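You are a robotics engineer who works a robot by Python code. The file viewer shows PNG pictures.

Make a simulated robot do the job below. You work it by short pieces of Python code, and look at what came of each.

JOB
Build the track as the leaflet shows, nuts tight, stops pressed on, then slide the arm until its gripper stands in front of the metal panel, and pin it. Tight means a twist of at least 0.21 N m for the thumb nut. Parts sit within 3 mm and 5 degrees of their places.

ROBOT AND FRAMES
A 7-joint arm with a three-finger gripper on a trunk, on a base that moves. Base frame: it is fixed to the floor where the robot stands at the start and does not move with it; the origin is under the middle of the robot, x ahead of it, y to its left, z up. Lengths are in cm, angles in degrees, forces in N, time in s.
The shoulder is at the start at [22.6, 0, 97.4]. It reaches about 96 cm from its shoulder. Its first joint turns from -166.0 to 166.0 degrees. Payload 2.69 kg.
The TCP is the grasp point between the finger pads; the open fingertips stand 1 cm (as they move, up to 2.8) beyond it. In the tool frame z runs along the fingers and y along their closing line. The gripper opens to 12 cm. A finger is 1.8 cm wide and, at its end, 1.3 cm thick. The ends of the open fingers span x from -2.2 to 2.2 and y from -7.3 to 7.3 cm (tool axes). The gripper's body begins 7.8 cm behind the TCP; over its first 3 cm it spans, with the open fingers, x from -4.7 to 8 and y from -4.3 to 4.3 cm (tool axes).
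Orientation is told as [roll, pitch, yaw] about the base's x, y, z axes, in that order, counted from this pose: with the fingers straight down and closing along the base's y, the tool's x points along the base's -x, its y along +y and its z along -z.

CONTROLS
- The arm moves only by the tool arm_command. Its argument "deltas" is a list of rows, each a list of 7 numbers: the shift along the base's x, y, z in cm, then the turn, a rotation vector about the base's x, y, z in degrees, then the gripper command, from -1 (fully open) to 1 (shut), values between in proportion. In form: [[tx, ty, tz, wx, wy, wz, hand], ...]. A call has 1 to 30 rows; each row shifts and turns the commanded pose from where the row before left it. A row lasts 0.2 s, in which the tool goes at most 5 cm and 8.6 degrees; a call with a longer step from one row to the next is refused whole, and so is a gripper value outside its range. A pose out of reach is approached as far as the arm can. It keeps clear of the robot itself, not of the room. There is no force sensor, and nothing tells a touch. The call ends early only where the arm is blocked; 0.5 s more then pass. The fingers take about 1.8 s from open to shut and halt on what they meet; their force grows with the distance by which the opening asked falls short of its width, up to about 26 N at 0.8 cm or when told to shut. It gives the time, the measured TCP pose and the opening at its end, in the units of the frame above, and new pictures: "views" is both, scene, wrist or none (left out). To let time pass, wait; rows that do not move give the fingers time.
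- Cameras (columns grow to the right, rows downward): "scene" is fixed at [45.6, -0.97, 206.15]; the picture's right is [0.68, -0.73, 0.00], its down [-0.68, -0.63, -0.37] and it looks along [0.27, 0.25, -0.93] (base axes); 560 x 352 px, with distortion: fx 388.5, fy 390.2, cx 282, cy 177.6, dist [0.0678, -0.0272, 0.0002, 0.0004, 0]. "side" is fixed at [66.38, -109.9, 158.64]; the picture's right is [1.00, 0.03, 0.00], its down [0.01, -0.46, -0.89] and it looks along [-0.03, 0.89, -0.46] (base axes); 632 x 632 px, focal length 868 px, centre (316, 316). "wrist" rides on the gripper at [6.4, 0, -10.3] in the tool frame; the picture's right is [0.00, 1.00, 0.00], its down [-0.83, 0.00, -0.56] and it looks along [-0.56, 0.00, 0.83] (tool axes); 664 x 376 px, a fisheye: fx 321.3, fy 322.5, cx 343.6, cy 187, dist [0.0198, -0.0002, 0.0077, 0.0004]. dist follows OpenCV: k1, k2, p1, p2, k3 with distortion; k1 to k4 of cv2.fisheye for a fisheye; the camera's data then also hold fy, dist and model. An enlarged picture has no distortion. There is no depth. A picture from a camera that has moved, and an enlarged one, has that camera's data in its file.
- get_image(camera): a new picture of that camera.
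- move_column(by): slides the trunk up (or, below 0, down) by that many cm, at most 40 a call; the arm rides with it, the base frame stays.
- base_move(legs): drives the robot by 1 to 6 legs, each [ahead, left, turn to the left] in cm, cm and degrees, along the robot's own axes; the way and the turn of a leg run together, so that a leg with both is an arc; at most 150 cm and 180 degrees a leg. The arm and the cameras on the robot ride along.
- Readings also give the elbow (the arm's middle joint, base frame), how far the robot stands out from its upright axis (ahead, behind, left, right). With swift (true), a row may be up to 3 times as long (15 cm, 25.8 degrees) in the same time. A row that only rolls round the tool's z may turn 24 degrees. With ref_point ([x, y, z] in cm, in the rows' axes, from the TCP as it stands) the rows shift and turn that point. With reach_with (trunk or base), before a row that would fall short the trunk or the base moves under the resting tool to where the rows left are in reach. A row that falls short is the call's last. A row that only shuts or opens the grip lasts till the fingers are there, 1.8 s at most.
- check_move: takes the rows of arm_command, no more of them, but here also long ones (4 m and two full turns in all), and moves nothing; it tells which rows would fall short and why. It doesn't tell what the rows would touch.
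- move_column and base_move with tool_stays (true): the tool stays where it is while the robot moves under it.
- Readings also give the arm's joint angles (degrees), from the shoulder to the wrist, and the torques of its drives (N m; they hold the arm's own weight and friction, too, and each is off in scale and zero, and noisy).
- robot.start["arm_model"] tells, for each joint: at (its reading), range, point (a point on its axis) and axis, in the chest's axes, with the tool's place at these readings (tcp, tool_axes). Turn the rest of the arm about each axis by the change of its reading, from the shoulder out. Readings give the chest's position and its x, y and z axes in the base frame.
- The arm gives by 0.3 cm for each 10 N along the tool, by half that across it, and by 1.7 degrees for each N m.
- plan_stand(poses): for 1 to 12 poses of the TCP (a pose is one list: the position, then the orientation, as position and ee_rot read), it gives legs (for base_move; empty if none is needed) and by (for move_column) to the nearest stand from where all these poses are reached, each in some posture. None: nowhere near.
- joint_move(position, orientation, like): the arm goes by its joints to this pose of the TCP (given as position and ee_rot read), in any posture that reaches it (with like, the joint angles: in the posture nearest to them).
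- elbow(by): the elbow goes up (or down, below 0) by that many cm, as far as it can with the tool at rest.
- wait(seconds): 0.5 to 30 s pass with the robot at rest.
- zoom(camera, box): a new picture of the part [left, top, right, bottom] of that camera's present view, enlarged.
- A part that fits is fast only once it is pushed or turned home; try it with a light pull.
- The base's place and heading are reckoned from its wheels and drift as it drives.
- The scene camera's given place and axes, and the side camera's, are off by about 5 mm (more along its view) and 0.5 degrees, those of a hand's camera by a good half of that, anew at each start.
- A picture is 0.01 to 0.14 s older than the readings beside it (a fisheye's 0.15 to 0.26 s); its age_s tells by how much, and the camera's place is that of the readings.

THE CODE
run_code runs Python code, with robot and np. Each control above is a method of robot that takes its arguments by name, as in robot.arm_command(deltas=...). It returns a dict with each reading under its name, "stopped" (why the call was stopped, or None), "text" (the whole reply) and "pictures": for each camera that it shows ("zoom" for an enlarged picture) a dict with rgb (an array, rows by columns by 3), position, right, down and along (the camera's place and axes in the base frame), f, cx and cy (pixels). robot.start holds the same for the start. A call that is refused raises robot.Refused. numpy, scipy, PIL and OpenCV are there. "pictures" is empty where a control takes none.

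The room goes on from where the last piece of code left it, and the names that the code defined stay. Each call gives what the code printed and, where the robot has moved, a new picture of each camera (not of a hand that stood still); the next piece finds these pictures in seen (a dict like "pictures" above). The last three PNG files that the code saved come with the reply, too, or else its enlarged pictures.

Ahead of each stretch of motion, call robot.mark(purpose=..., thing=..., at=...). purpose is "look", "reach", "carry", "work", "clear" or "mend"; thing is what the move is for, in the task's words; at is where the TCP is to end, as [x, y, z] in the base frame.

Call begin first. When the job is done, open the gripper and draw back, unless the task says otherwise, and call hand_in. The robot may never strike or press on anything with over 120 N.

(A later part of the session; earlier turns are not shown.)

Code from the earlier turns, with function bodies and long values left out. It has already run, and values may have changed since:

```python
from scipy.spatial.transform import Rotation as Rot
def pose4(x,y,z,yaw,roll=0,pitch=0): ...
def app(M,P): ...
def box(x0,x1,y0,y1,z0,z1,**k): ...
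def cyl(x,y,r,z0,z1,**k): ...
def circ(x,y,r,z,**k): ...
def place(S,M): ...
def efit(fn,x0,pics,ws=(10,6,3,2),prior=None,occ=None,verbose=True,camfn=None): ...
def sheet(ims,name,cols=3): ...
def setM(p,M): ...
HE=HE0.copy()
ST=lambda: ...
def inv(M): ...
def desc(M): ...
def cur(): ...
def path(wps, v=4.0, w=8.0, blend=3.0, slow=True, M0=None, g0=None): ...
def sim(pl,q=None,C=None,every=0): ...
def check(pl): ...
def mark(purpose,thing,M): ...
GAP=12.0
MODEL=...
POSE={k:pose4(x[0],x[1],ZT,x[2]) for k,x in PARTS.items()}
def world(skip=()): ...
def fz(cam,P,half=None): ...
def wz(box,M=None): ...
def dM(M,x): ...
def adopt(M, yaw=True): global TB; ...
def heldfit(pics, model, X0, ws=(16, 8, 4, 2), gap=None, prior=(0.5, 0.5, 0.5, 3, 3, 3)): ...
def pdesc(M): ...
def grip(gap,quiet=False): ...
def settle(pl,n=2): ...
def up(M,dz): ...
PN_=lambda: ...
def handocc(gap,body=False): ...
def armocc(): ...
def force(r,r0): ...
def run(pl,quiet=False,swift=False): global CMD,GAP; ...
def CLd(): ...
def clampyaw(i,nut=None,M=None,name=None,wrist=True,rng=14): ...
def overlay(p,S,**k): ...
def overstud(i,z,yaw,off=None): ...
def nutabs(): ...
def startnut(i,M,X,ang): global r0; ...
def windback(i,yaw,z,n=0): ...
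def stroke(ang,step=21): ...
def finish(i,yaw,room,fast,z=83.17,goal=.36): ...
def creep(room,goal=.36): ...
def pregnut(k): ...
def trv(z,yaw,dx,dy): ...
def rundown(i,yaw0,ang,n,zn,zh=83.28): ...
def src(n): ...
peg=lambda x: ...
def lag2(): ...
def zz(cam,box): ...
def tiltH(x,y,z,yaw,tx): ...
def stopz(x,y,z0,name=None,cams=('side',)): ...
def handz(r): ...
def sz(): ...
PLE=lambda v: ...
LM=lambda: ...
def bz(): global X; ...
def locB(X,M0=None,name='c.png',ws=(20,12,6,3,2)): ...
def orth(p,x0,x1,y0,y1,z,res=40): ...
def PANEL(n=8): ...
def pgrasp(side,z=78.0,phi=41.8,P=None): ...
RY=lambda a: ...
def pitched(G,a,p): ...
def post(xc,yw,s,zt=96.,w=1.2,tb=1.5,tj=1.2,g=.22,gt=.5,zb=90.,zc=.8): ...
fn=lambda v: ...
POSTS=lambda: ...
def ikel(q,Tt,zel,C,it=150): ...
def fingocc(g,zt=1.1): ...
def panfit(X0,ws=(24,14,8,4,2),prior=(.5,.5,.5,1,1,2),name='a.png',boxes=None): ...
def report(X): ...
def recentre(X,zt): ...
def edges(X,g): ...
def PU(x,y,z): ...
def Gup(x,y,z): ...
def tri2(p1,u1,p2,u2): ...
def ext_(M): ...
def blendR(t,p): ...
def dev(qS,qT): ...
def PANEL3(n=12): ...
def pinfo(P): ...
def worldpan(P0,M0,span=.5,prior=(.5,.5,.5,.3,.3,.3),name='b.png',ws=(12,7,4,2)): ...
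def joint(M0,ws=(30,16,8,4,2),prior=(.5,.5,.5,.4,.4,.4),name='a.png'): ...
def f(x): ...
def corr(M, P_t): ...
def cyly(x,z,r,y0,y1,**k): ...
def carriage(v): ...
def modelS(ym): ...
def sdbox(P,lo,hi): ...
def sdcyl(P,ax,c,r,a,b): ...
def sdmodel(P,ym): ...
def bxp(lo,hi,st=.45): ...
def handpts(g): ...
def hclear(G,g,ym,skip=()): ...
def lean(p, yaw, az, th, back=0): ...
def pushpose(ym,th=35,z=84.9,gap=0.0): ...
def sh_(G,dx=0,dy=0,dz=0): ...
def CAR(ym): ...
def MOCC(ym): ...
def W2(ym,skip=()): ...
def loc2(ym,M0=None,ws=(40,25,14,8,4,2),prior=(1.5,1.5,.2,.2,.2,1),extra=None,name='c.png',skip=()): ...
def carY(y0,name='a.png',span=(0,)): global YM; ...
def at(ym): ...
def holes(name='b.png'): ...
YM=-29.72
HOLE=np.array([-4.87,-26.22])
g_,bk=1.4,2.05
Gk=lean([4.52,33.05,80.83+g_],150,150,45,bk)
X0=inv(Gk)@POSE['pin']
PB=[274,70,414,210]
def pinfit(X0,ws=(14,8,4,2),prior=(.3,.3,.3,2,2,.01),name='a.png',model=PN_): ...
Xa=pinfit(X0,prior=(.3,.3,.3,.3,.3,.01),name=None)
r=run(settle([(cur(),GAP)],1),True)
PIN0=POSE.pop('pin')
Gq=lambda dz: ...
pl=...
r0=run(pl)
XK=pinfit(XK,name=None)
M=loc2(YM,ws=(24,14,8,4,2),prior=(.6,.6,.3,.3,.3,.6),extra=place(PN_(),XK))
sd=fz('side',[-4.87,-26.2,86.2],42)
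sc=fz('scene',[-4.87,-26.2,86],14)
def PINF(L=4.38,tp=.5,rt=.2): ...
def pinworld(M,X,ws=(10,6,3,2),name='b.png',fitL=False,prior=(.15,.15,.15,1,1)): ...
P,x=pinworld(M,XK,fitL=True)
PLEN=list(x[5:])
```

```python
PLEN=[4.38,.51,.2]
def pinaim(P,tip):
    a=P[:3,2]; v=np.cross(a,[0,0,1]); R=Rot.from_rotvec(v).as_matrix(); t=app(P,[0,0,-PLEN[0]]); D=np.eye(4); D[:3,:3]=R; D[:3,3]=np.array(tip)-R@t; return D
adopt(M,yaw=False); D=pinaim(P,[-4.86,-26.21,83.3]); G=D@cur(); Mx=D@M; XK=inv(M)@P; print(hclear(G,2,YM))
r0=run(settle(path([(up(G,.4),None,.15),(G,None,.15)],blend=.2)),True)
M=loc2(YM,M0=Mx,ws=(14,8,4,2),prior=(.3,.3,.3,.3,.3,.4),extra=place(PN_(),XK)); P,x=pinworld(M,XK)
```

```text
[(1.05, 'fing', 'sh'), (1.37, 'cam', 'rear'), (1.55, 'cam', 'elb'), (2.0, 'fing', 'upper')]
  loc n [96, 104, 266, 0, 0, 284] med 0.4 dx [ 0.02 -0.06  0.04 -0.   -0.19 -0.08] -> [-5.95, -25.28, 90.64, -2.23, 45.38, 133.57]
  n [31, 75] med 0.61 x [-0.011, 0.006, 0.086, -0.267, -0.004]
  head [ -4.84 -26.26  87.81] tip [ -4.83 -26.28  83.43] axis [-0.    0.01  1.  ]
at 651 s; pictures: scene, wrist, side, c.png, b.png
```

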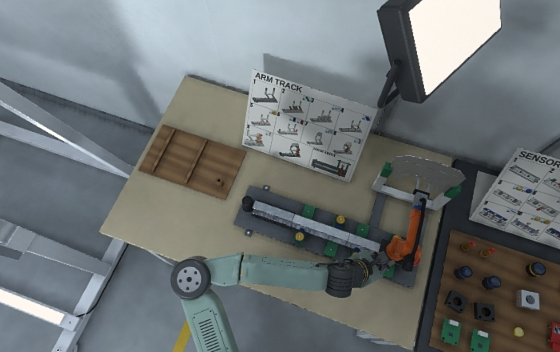

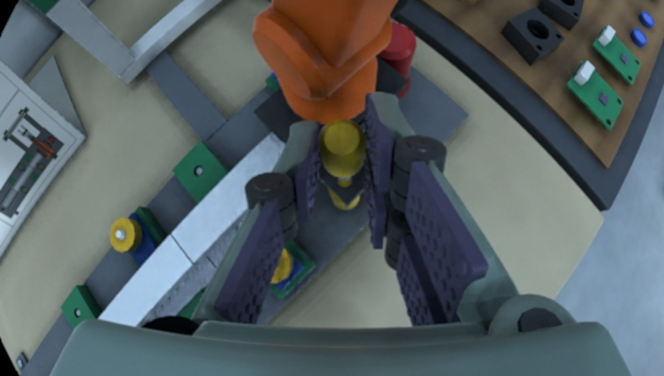

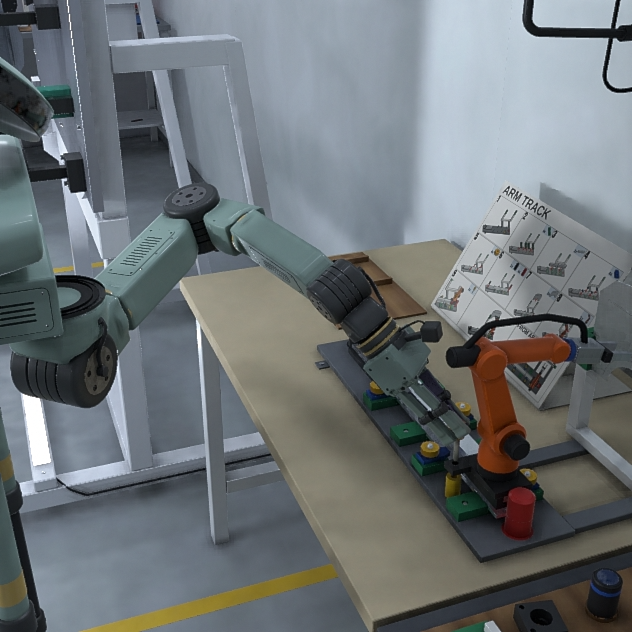

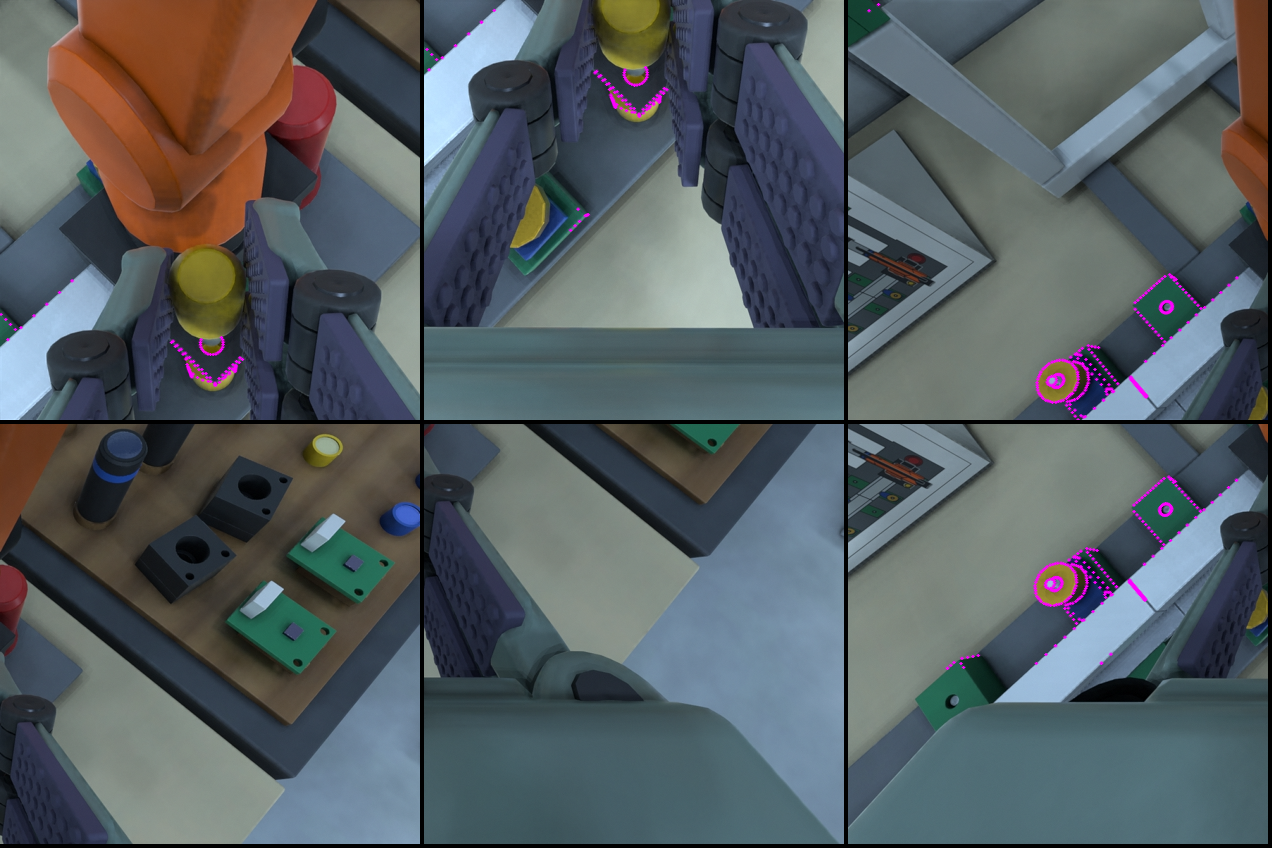

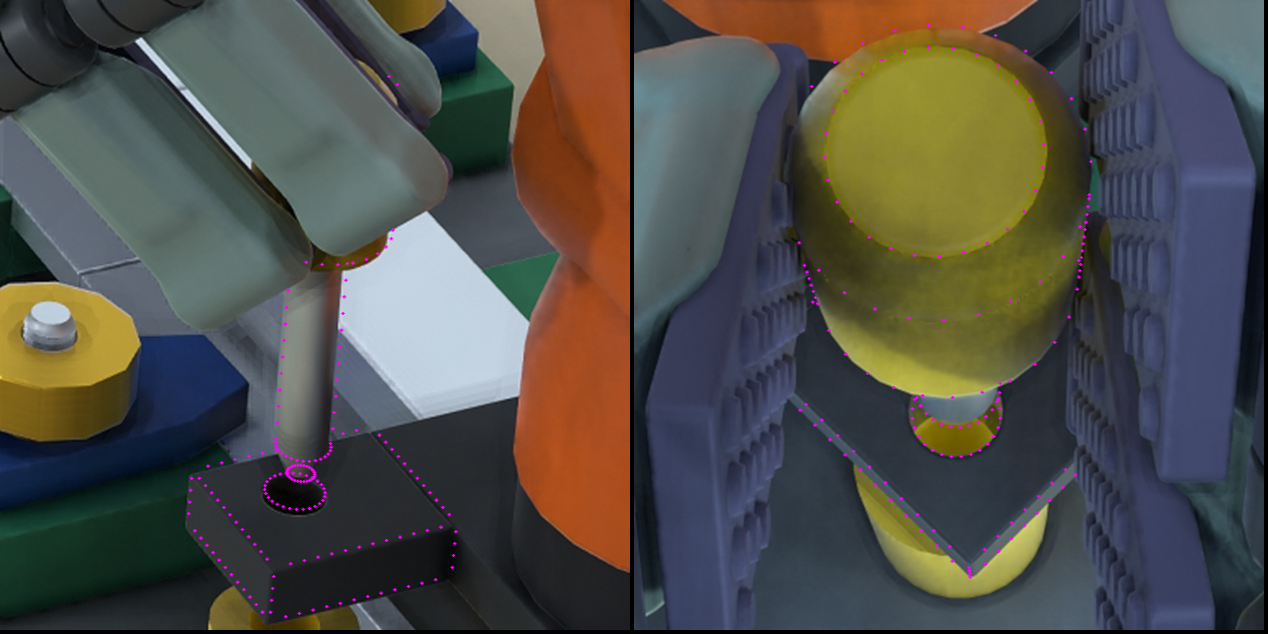

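```python
mark('work','pin',up(cur(),-4.2)); G=sh_(cur(),.01,.06,0); Mx=sh_(M,.01,.06,0); zt0=83.38
for zt in(81.2,79.2):
    r=run(settle(path([(up(G,zt-zt0),None,.14)]),1),True); F=force(r,r0); Xn=pinfit(XK,name=None,prior=(.2,.2,.2,1,1,.01)); d_=np.linalg.norm(Xn[:3,3]-XK[:3,3])
    print(zt,F,r['finger_gap'],handz(r),cur()[2,3].round(2),round(d_,3),hclear(up(Mx,zt-zt0),2,YM)[:2])
    if np.linalg.norm(F)>7 or d_>.15: break
sd=fz('side',[-4.87,-26.2,82.8],32); sheet([overlay(sd,place(PINF(*PLEN),up(Mx,zt-zt0)@XK)+CAR(YM)[1:3],crop=False,size=630),sd['rgb']],'b.png',2)
```

```text
n [78] med 0.25 x [0.009, 0.001, -0.02, 0.13, 0.005, 0.0]
81.2 [0.3 0.9 0.4] 2.0 88.08 88.42 0.022 [(1.49, 'fing', 'base'), (1.78, 'fing', 'sh')]
  n [77] med 0.33 x [0.009, -0.0, -0.021, 0.369, -0.044, 0.0]
79.2 [0.8 0.7 0.4] 2.0 86.04 86.42 0.023 [(0.08, 'fing', 'lug'), (1.03, 'fing', 'plate')]
at 659 s; pictures: scene, wrist, side, b.png
```

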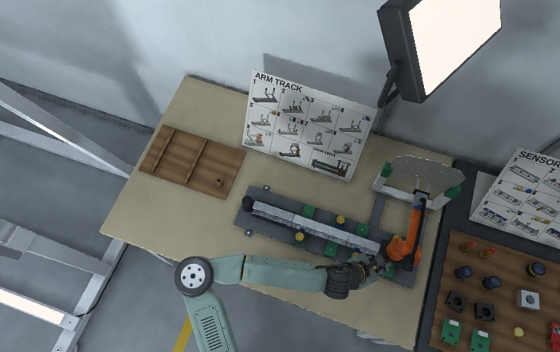

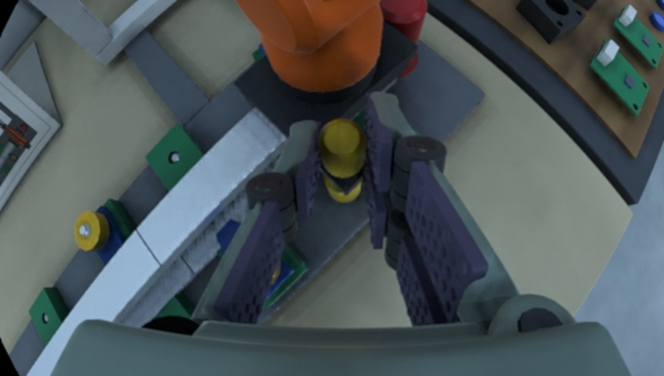

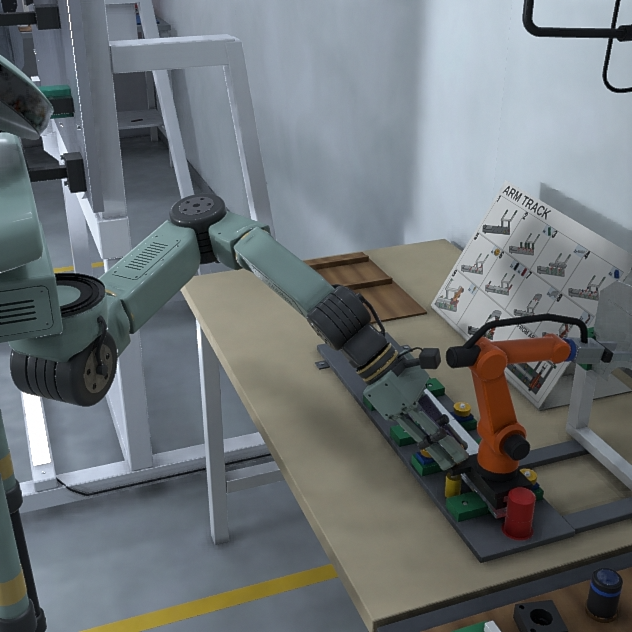

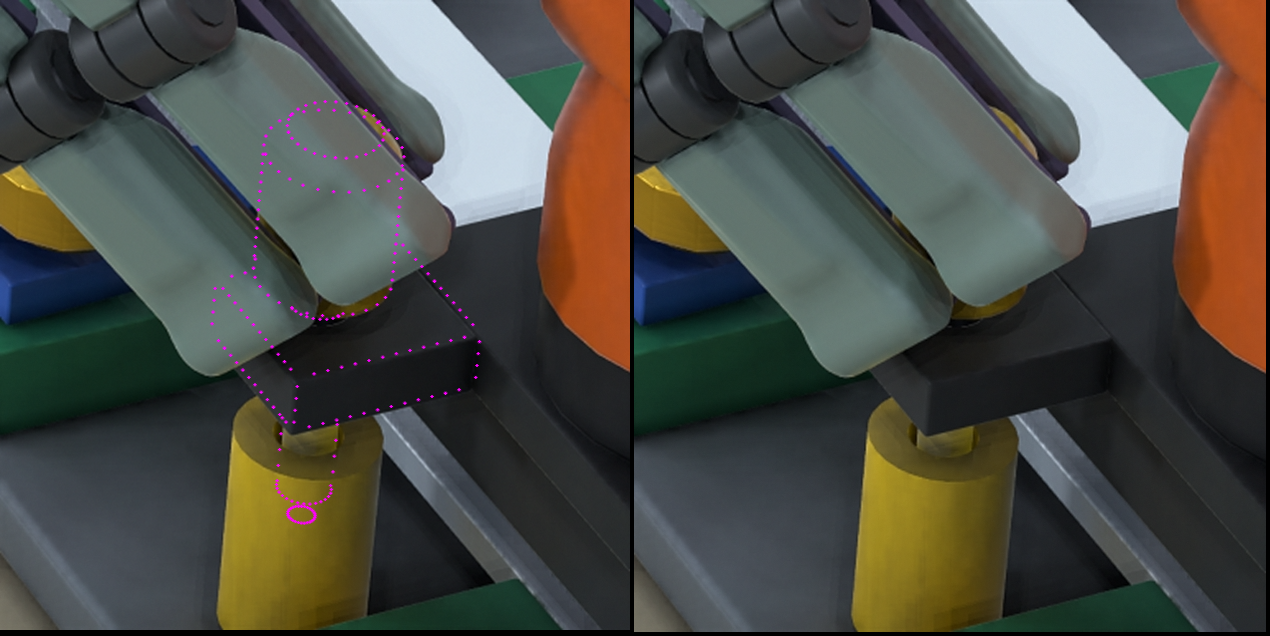

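```python
c=cur().copy(); Gb=up(c@pose4(0,0,-4,0),.5)
mark('clear','pin',Gb); run([(c,3.4)],True); r=run(settle(path([(Gb,3.4,.4)]),2))
pics=[fz('side',[-4.87,-26.2,83],26),fz('scene',[-4.87,-26.2,84],12)]
occ=place(handocc(3.4),cur())+[dict(s,occ=1) for s in CAR(YM)[:2]]+armocc()
fn=lambda x: place(PN_(),dM(pose4(-4.87,-26.2,83.02,0),np.r_[x,0]))
x=efit(fn,np.zeros(5),pics,ws=(20,12,6,3,2),occ=occ,prior=[.1,.1,.4,1,1]); POSE['pin']=dM(pose4(-4.87,-26.2,83.02,0),np.r_[x,0]); print(pdesc(POSE['pin']))
sheet([overlay(pics[0],fn(x),crop=False,size=630),pics[0]['rgb']],'b.png',2)
```

```text
t 662.5 stop None read [-7.81, -23.41, 89.47, -2.2, 45.7, 133.63] cmd [-8.02, -23.19, 89.73, -1.85, 45.34, 133.69] gap 3.41 
  q [-53.7, 103.7, 81.5, 130.1, 104.6, 51.4, -42.9] tq [0.35, 11.4, -9.42, -2.57, 0.67, -0.89, 0.01] elbow [-32.  22. 106.] chestz 97.66 (4.7, 'hand', 'model')
  n [74, 81] med 0.4 x [0.047, -0.081, 0.022, -0.001, 0.031]
[-4.82, -26.28, 83.04, -0.0, 0.03, -0.0]
at 663 s; pictures: scene, wrist, side, b.png
```

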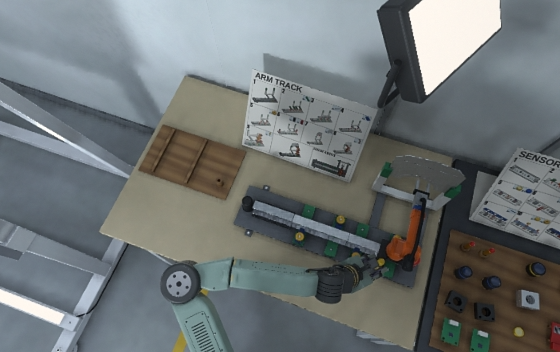

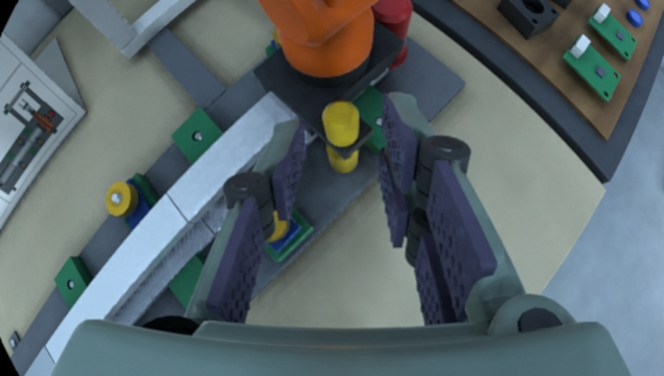

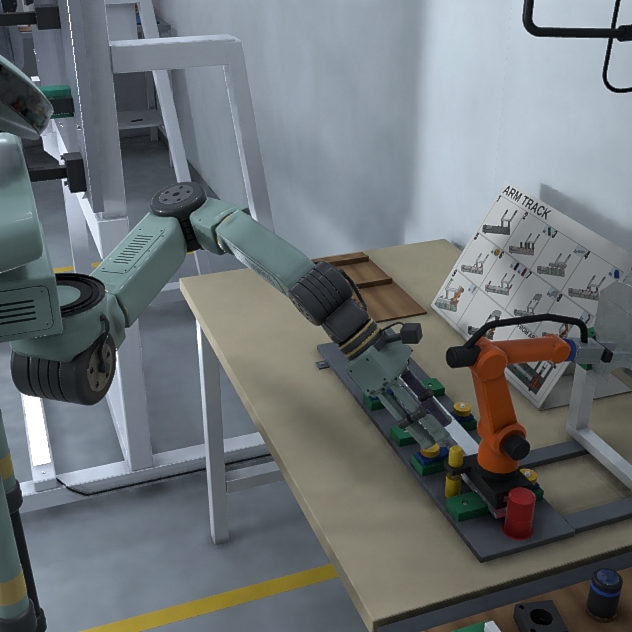

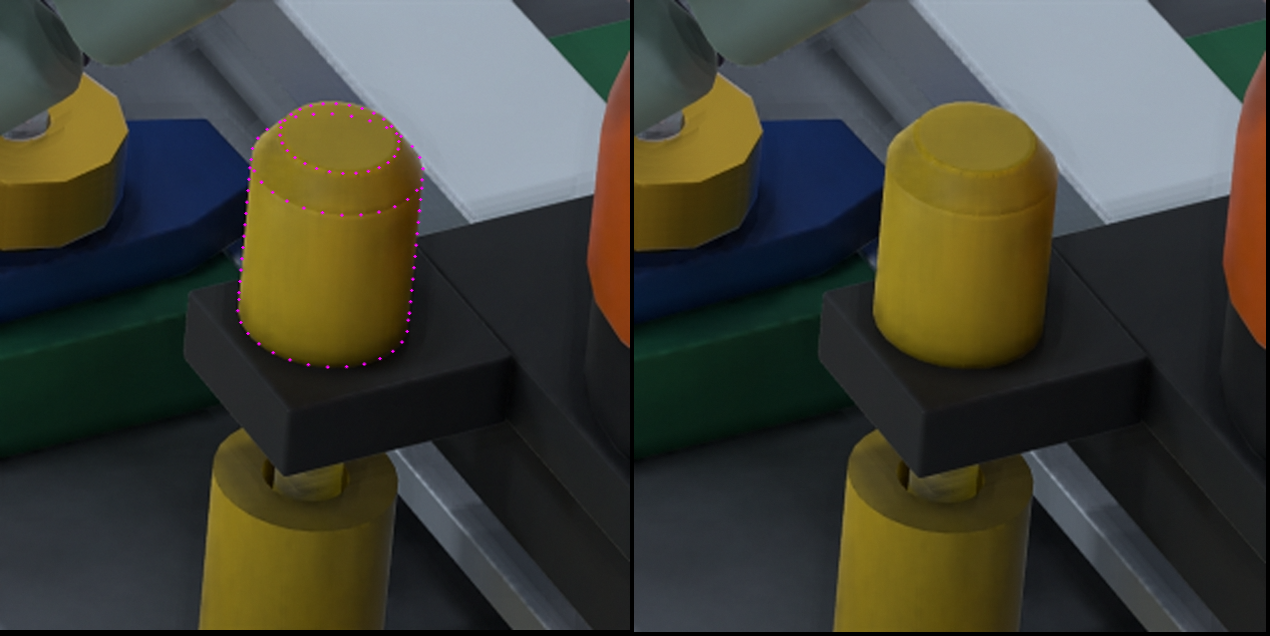

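```python
c=cur().copy(); Gf=lean([-25,-14,94],150,140,10)
pl=settle(path([(up(c@pose4(0,0,-5,0),.5),5),(Gf,12)])); sim(pl); check(pl); print(min(hclear(p,g,YM)[0] for p,g in pl))
mark('clear','pin',Gf); run(pl)
a=fz('scene',[3,-8,80],105); b=fz('side',[2,-14,84],150); sheet([a['rgb'],b['rgb']],'a.png',2)
def zz(cam,box): return robot.zoom(camera=cam,box=box)['pictures']['zoom']['rgb']
sheet([zz('scene',[306,152,352,181]),zz('scene',[272,140,318,169]),zz('scene',[240,130,286,159])],'b.png',3)
```

```text
sim rows 10 q [-65. 118.  61. 135.  56.  80. -47.] elbow [-39.  23. 116.] err 0.0 worst (5.6, 'hand', 'model', 0) end (15.2, 'hand', 'model')
 check: every row is in reach
(4.0, 'cam', 'rear')
 t 664.7 stop None read [-24.8, -14.03, 93.62, 1.5, 10.1, 150.13] cmd [-25.0, -14.0, 94.0, 1.75, 9.85, 150.15] gap 12.02 
  q [-59.9, 110.9, 59.6, 134.7, 61.0, 87.6, -51.7] tq [0.2, 10.18, -7.02, -4.06, 0.12, -0.16, -0.01] elbow [-36.  23. 112.] chestz 97.41 (15.1, 'hand', 'model')
at 665 s; pictures: scene, wrist, side, a.png, b.png
```

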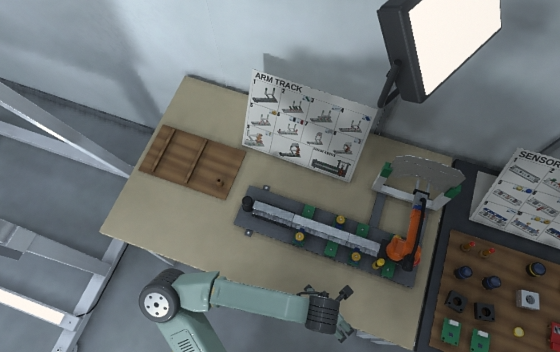

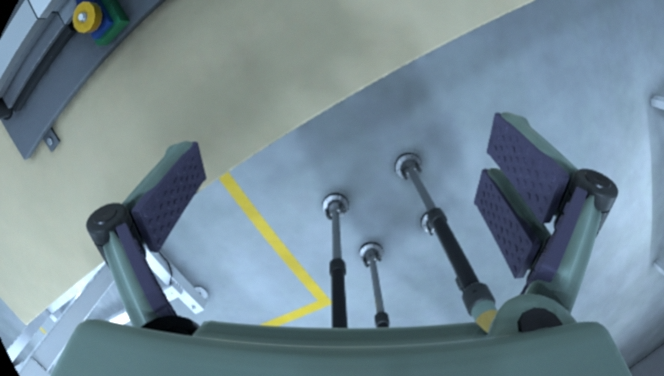

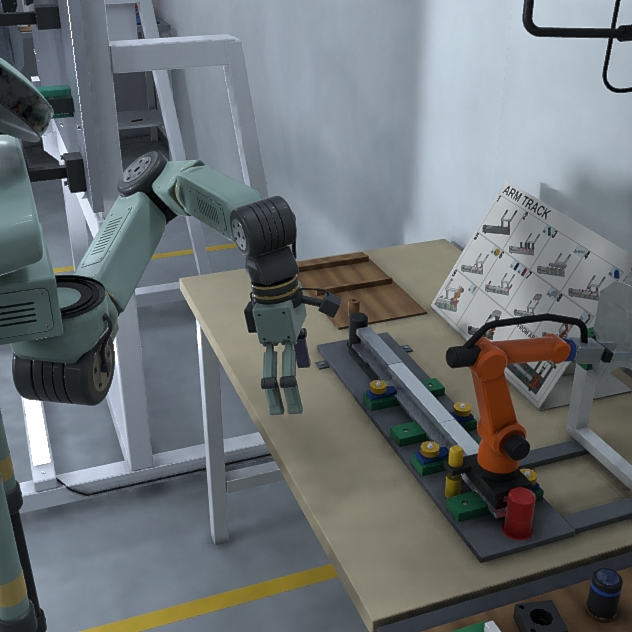

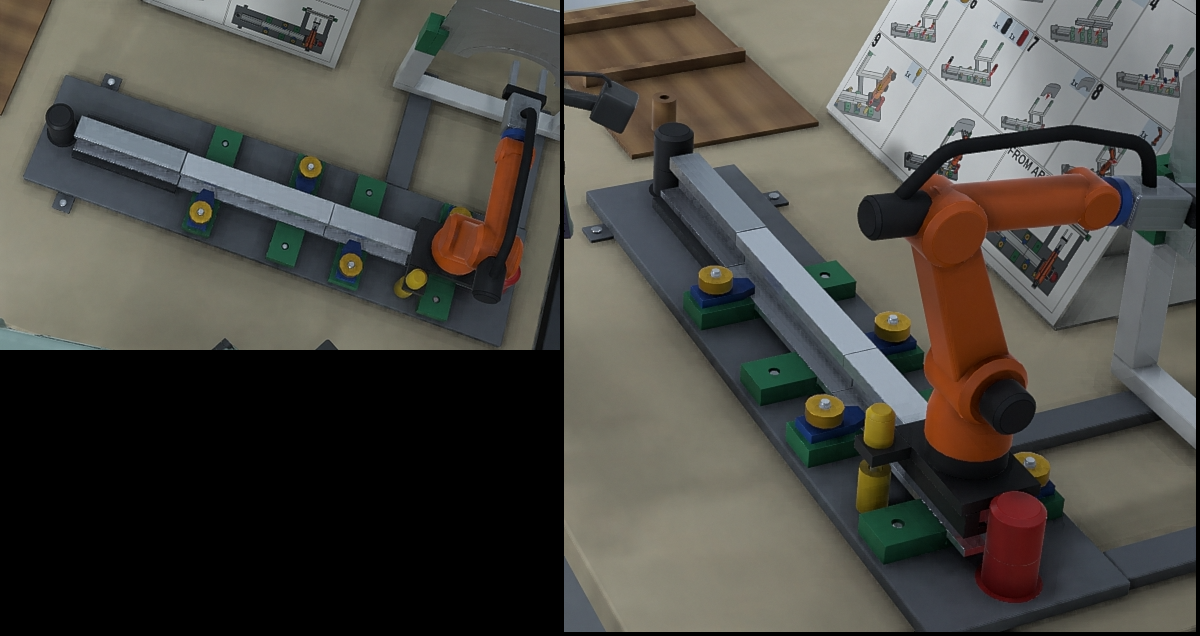

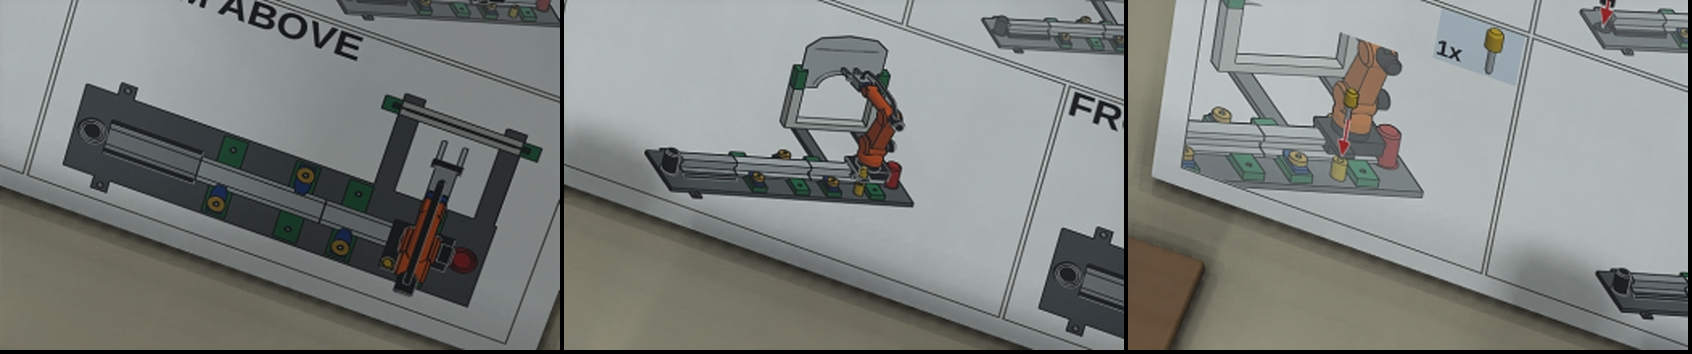

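```python
mo=MOCC(YM)+[dict(s,occ=1) for s in CAR(YM)[:2]]+[box(-2.6,2.6,YM-4.5,YM+4.5,80,82.1,occ=1)]
for k in('A','B','C','D','rail1','rail2','red','black','n1','n2','n3','n4'):
    P0=POSE[k]; c=P0[:3,3]+[0,0,1.5]; big=k[0] in 'ABCD' or k.startswith('rail'); pics=[fz('side',c,80 if big else 35),fz('scene',c,40 if big else 16)]
    mk=MODEL[k]; S0=mk() if callable(mk) else mk; occ=[dict(s,occ=1) for s in world(skip=[k])]+mo+armocc()
    try:
        x=efit(lambda x: place(S0,dM(P0,np.r_[x[:3],0,0,x[3]])),np.zeros(4),pics,ws=(8,4,2),occ=occ,prior=[.2,.2,.2,2 if big else .01],verbose=False)
        print(k,pdesc(dM(P0,np.r_[x[:3],0,0,x[3]])),'moved',x.round(2))
    except Exception as e: print(k,'no fit',e)
_w=world
for i in range(3): clampyaw(i,79.6,wrist=False,rng=7)
P0=POSE['panel']; pics=[fz('scene',app(P0,[6,7,0]),32),fz('scene',app(P0,[6,-7,0]),32),fz('side',app(P0,[8,9,0]),50)]
sheet([overlay(p,place(PANEL(14),P0),crop=False,size=560) for p in pics],'a.png',3)
sheet([fz('side',[0,20.2,80],30)['rgb'],fz('side',[2,-33,80],45)['rgb'],fz('scene',[0,20.2,80],14)['rgb']],'b.png',3)
```

```text
A [-0.01, -11.02, 77.22, 0.0, 0.0, -0.05] moved [-0.01 -0.05  0.02  0.06]
B [-0.02, -18.97, 77.19, 0.0, 0.0, -179.97] moved [ 0.02 -0.03 -0.01 -0.06]
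C [-0.02, -29.97, 77.18, 0.0, 0.0, 0.3] moved [-0.05  0.03 -0.02  0.1 ]
D [-0.0, -0.04, 77.21, 0.0, 0.0, 0.38] moved [-0.02 -0.05  0.01  0.25]
rail1 [-0.05, -5.53, 78.21, 0.0, 0.0, 89.94] moved [-0.02 -0.    0.01 -0.06]
rail2 [-0.07, -24.53, 78.23, 0.0, 0.0, 90.04] moved [-0.06 -0.03  0.03  0.04]
red [-0.17, -36.26, 77.49, 0.0, 0.0, 0.0] moved [-0.17 -0.26  0.29  0.  ]
black [-0.01, 20.26, 77.3, 0.0, 0.0, 0.0] moved [0.01 0.04 0.1  0.  ]
n1 [-5.0, -19.03, 79.66, 0.0, 0.0, 27.8] moved [-0.   -0.03  0.06  0.  ]
n2 [-5.0, -0.03, 79.67, 0.0, 0.0, 26.0] moved [-0.   -0.03  0.07  0.  ]
n3 [5.0, -30.0, 79.6, 0.0, 0.0, 19.2] moved [0. 0. 0. 0.]
n4 [5.01, -11.03, 79.63, 0.0, 0.0, 15.0] moved [ 0.01 -0.03  0.03  0.  ]
  clamp 1 [-0.03  0.02  0.65] score 0.76
  clamp 2 [-0.09 -0.07 -0.09] score 0.89
  clamp 3 [-0.02  0.05  2.34] score 0.63
at 665 s; pictures: a.png, b.png
```

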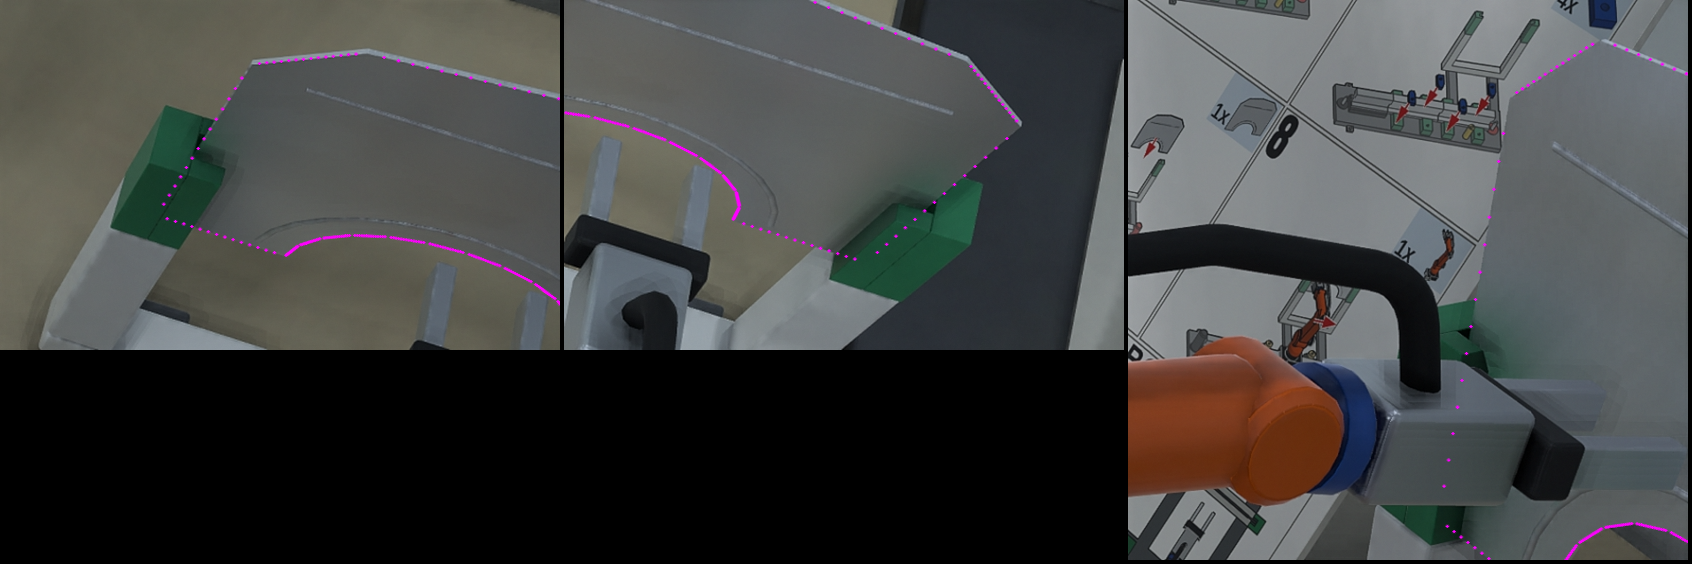

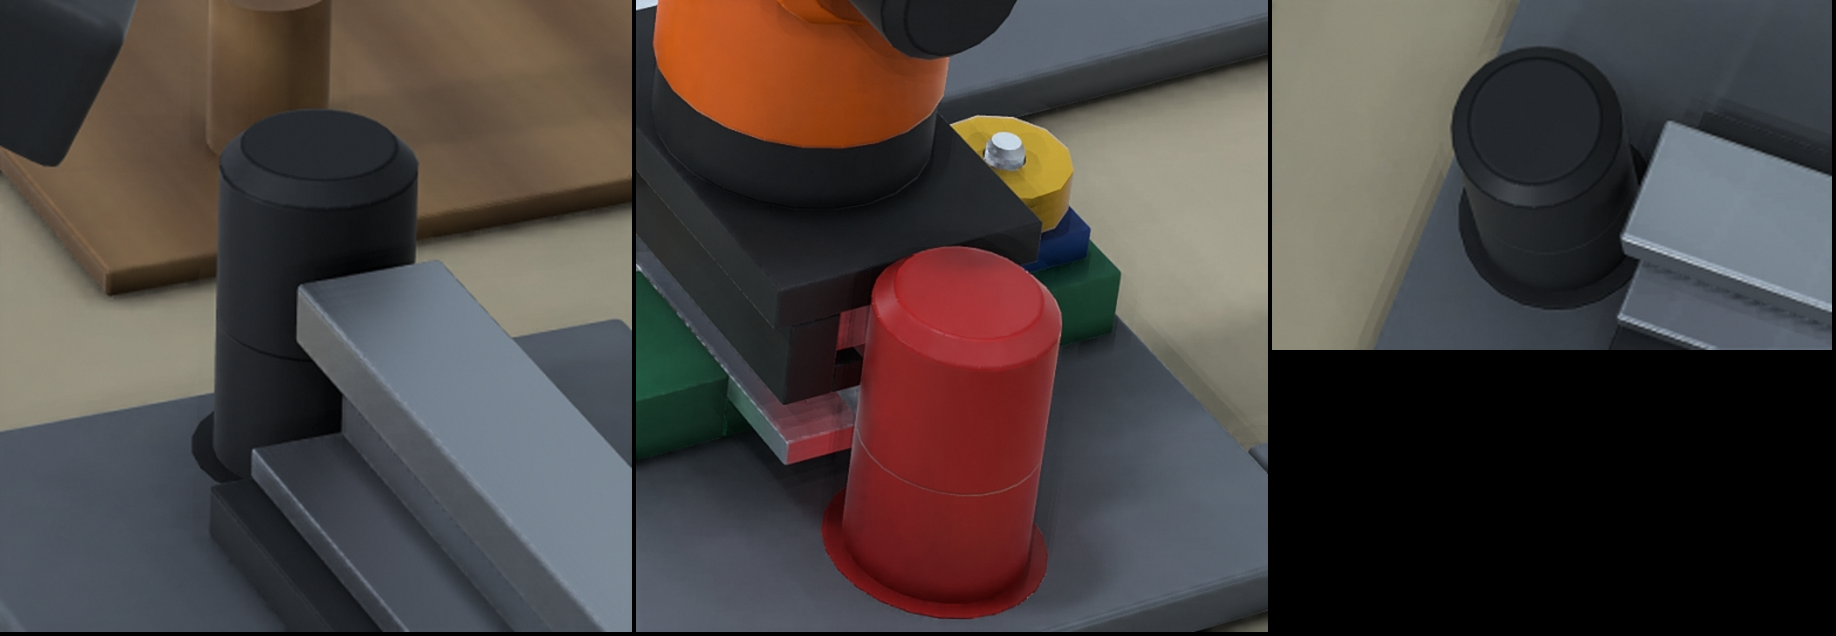

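```python
print('red, same fit as when seated:',sz(), stopz(0,-36,77.25,'a.png'))
pics=[fz('side',[0,20.2,80],28),fz('scene',[0,20.2,80],13)]
rail=[dict(box(-1.4,1.4,4,17.95,78.2,82),occ=1),dict(box(-2.6,2.6,4,18.2,77,78.9),occ=1)]
d=efit(lambda x:[circ(x[0],x[1],2.19,x[2])],[0,20.22,77.22],pics,ws=(8,4,2),occ=rail+[cyl(0,20.22,1.83,77.2,83.5,occ=1)],prior=[.3,.3,.3])
s=efit(lambda x:place(ST(),pose4(*x,0)),[0,20.22,77.25],pics,ws=(8,4,2),occ=rail,prior=[.3,.3,.3])
print('black stop minus disc',(s-d).round(3))
p=fz('side',[0,-36,79.7],32)
d2=efit(lambda x:[circ(x[0],-36,2.19,x[1])],[0,77.22],[p],ws=(8,4,2),occ=[cyl(0,-36,1.83,77.2,83.5,occ=1)],prior=[.3,.3]); s2=efit(lambda x:place(ST(),pose4(x[0],-36,x[1],0)),[0,77.23],[p],ws=(8,4,2),prior=[.3,.3]); print('red stop minus disc',(s2-d2).round(3))
sheet([overlay(q_,place(ST(),pose4(*s,0))+[circ(d[0],d[1],2.19,d[2])],crop=False,size=600,occ=rail) for q_ in pics],'b.png',2)
```

```text
red, same fit as when seated: [ 0.  88.9] [ 0.03 77.23]
  n [6, 13] med 0.23 x [0.024, 20.303, 77.23]
  n [67, 87] med 0.65 x [-0.006, 20.259, 77.297]
black stop minus disc [-0.03 -0.04  0.07]
  n [19] med 0.14 x [0.028, 77.189]
  n [92] med 0.9 x [0.029, 77.227]
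red stop minus disc [0.   0.04]
at 665 s; pictures: a.png, b.png
```

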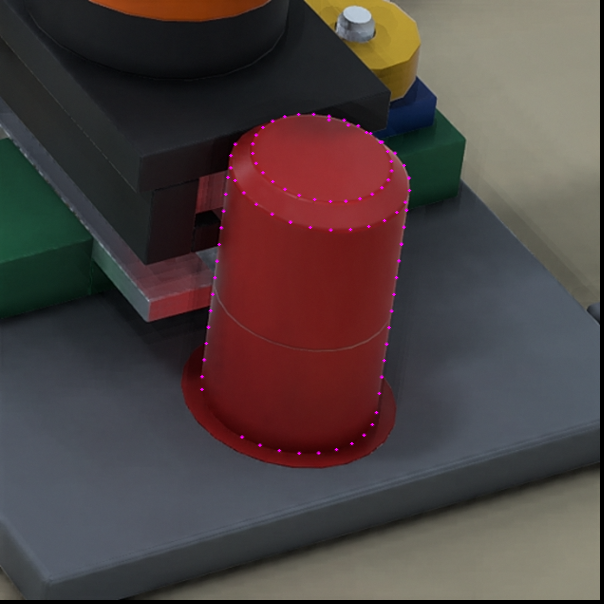

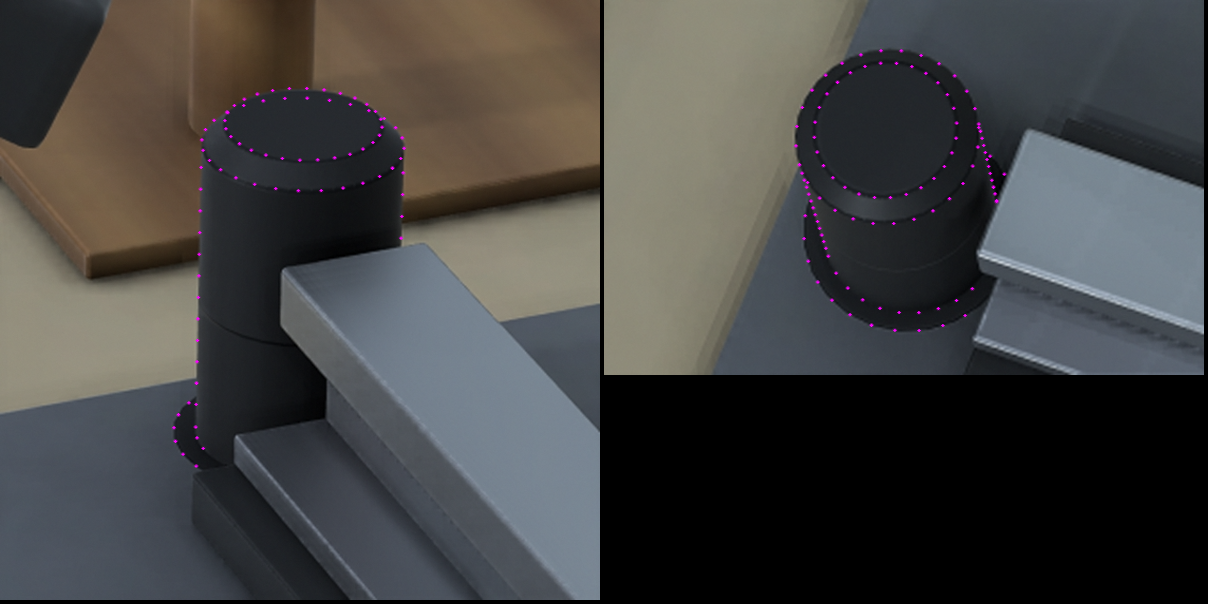

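```python
from PIL import Image
a=robot.get_image(camera="side")
b=robot.get_image(camera="scene")
Image.fromarray(a["pictures"]["side"]["rgb"]).save("final_side.png")
Image.fromarray(b["pictures"]["scene"]["rgb"]).resize((1120,704),Image.LANCZOS).save("final_scene.png")
print(a["text"][:800])
```

```text
taken
at 665 s; pictures: final_side.png, final_scene.png
```

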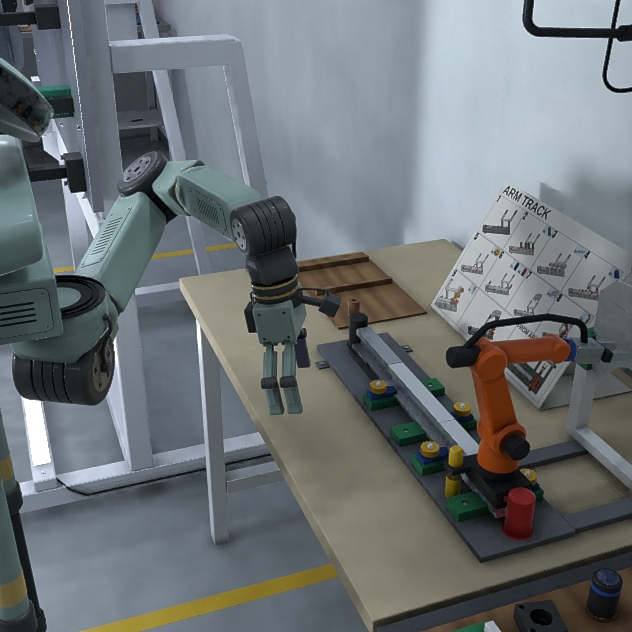

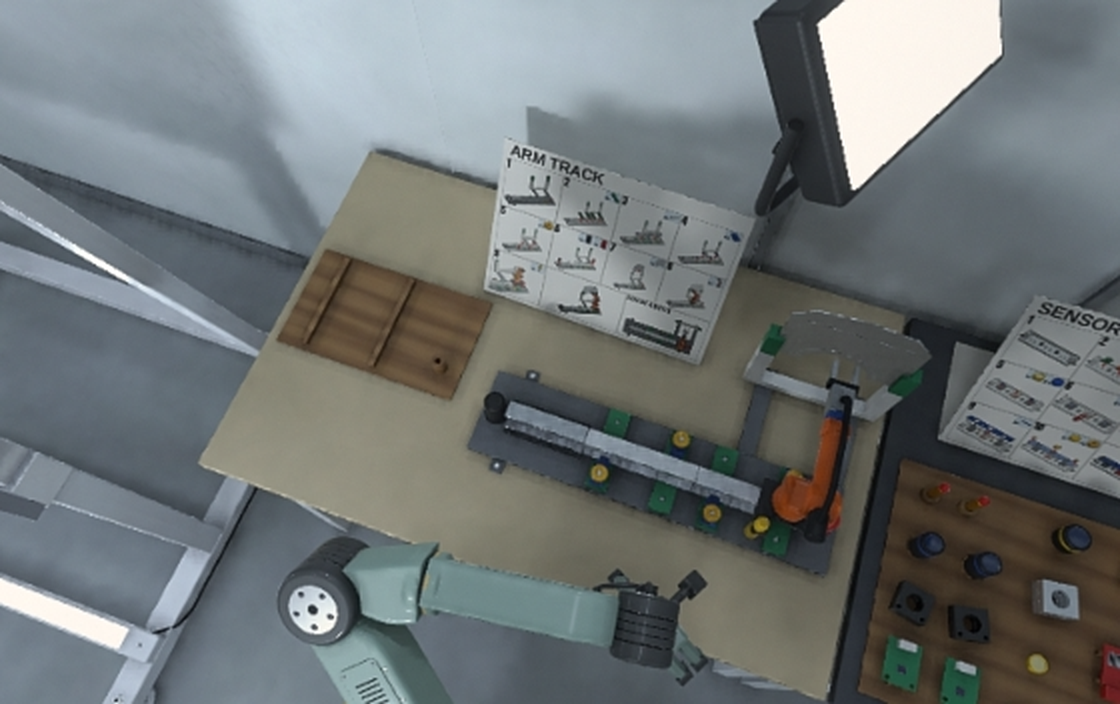

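Request:
hand_in()

```text
Handed in.
```

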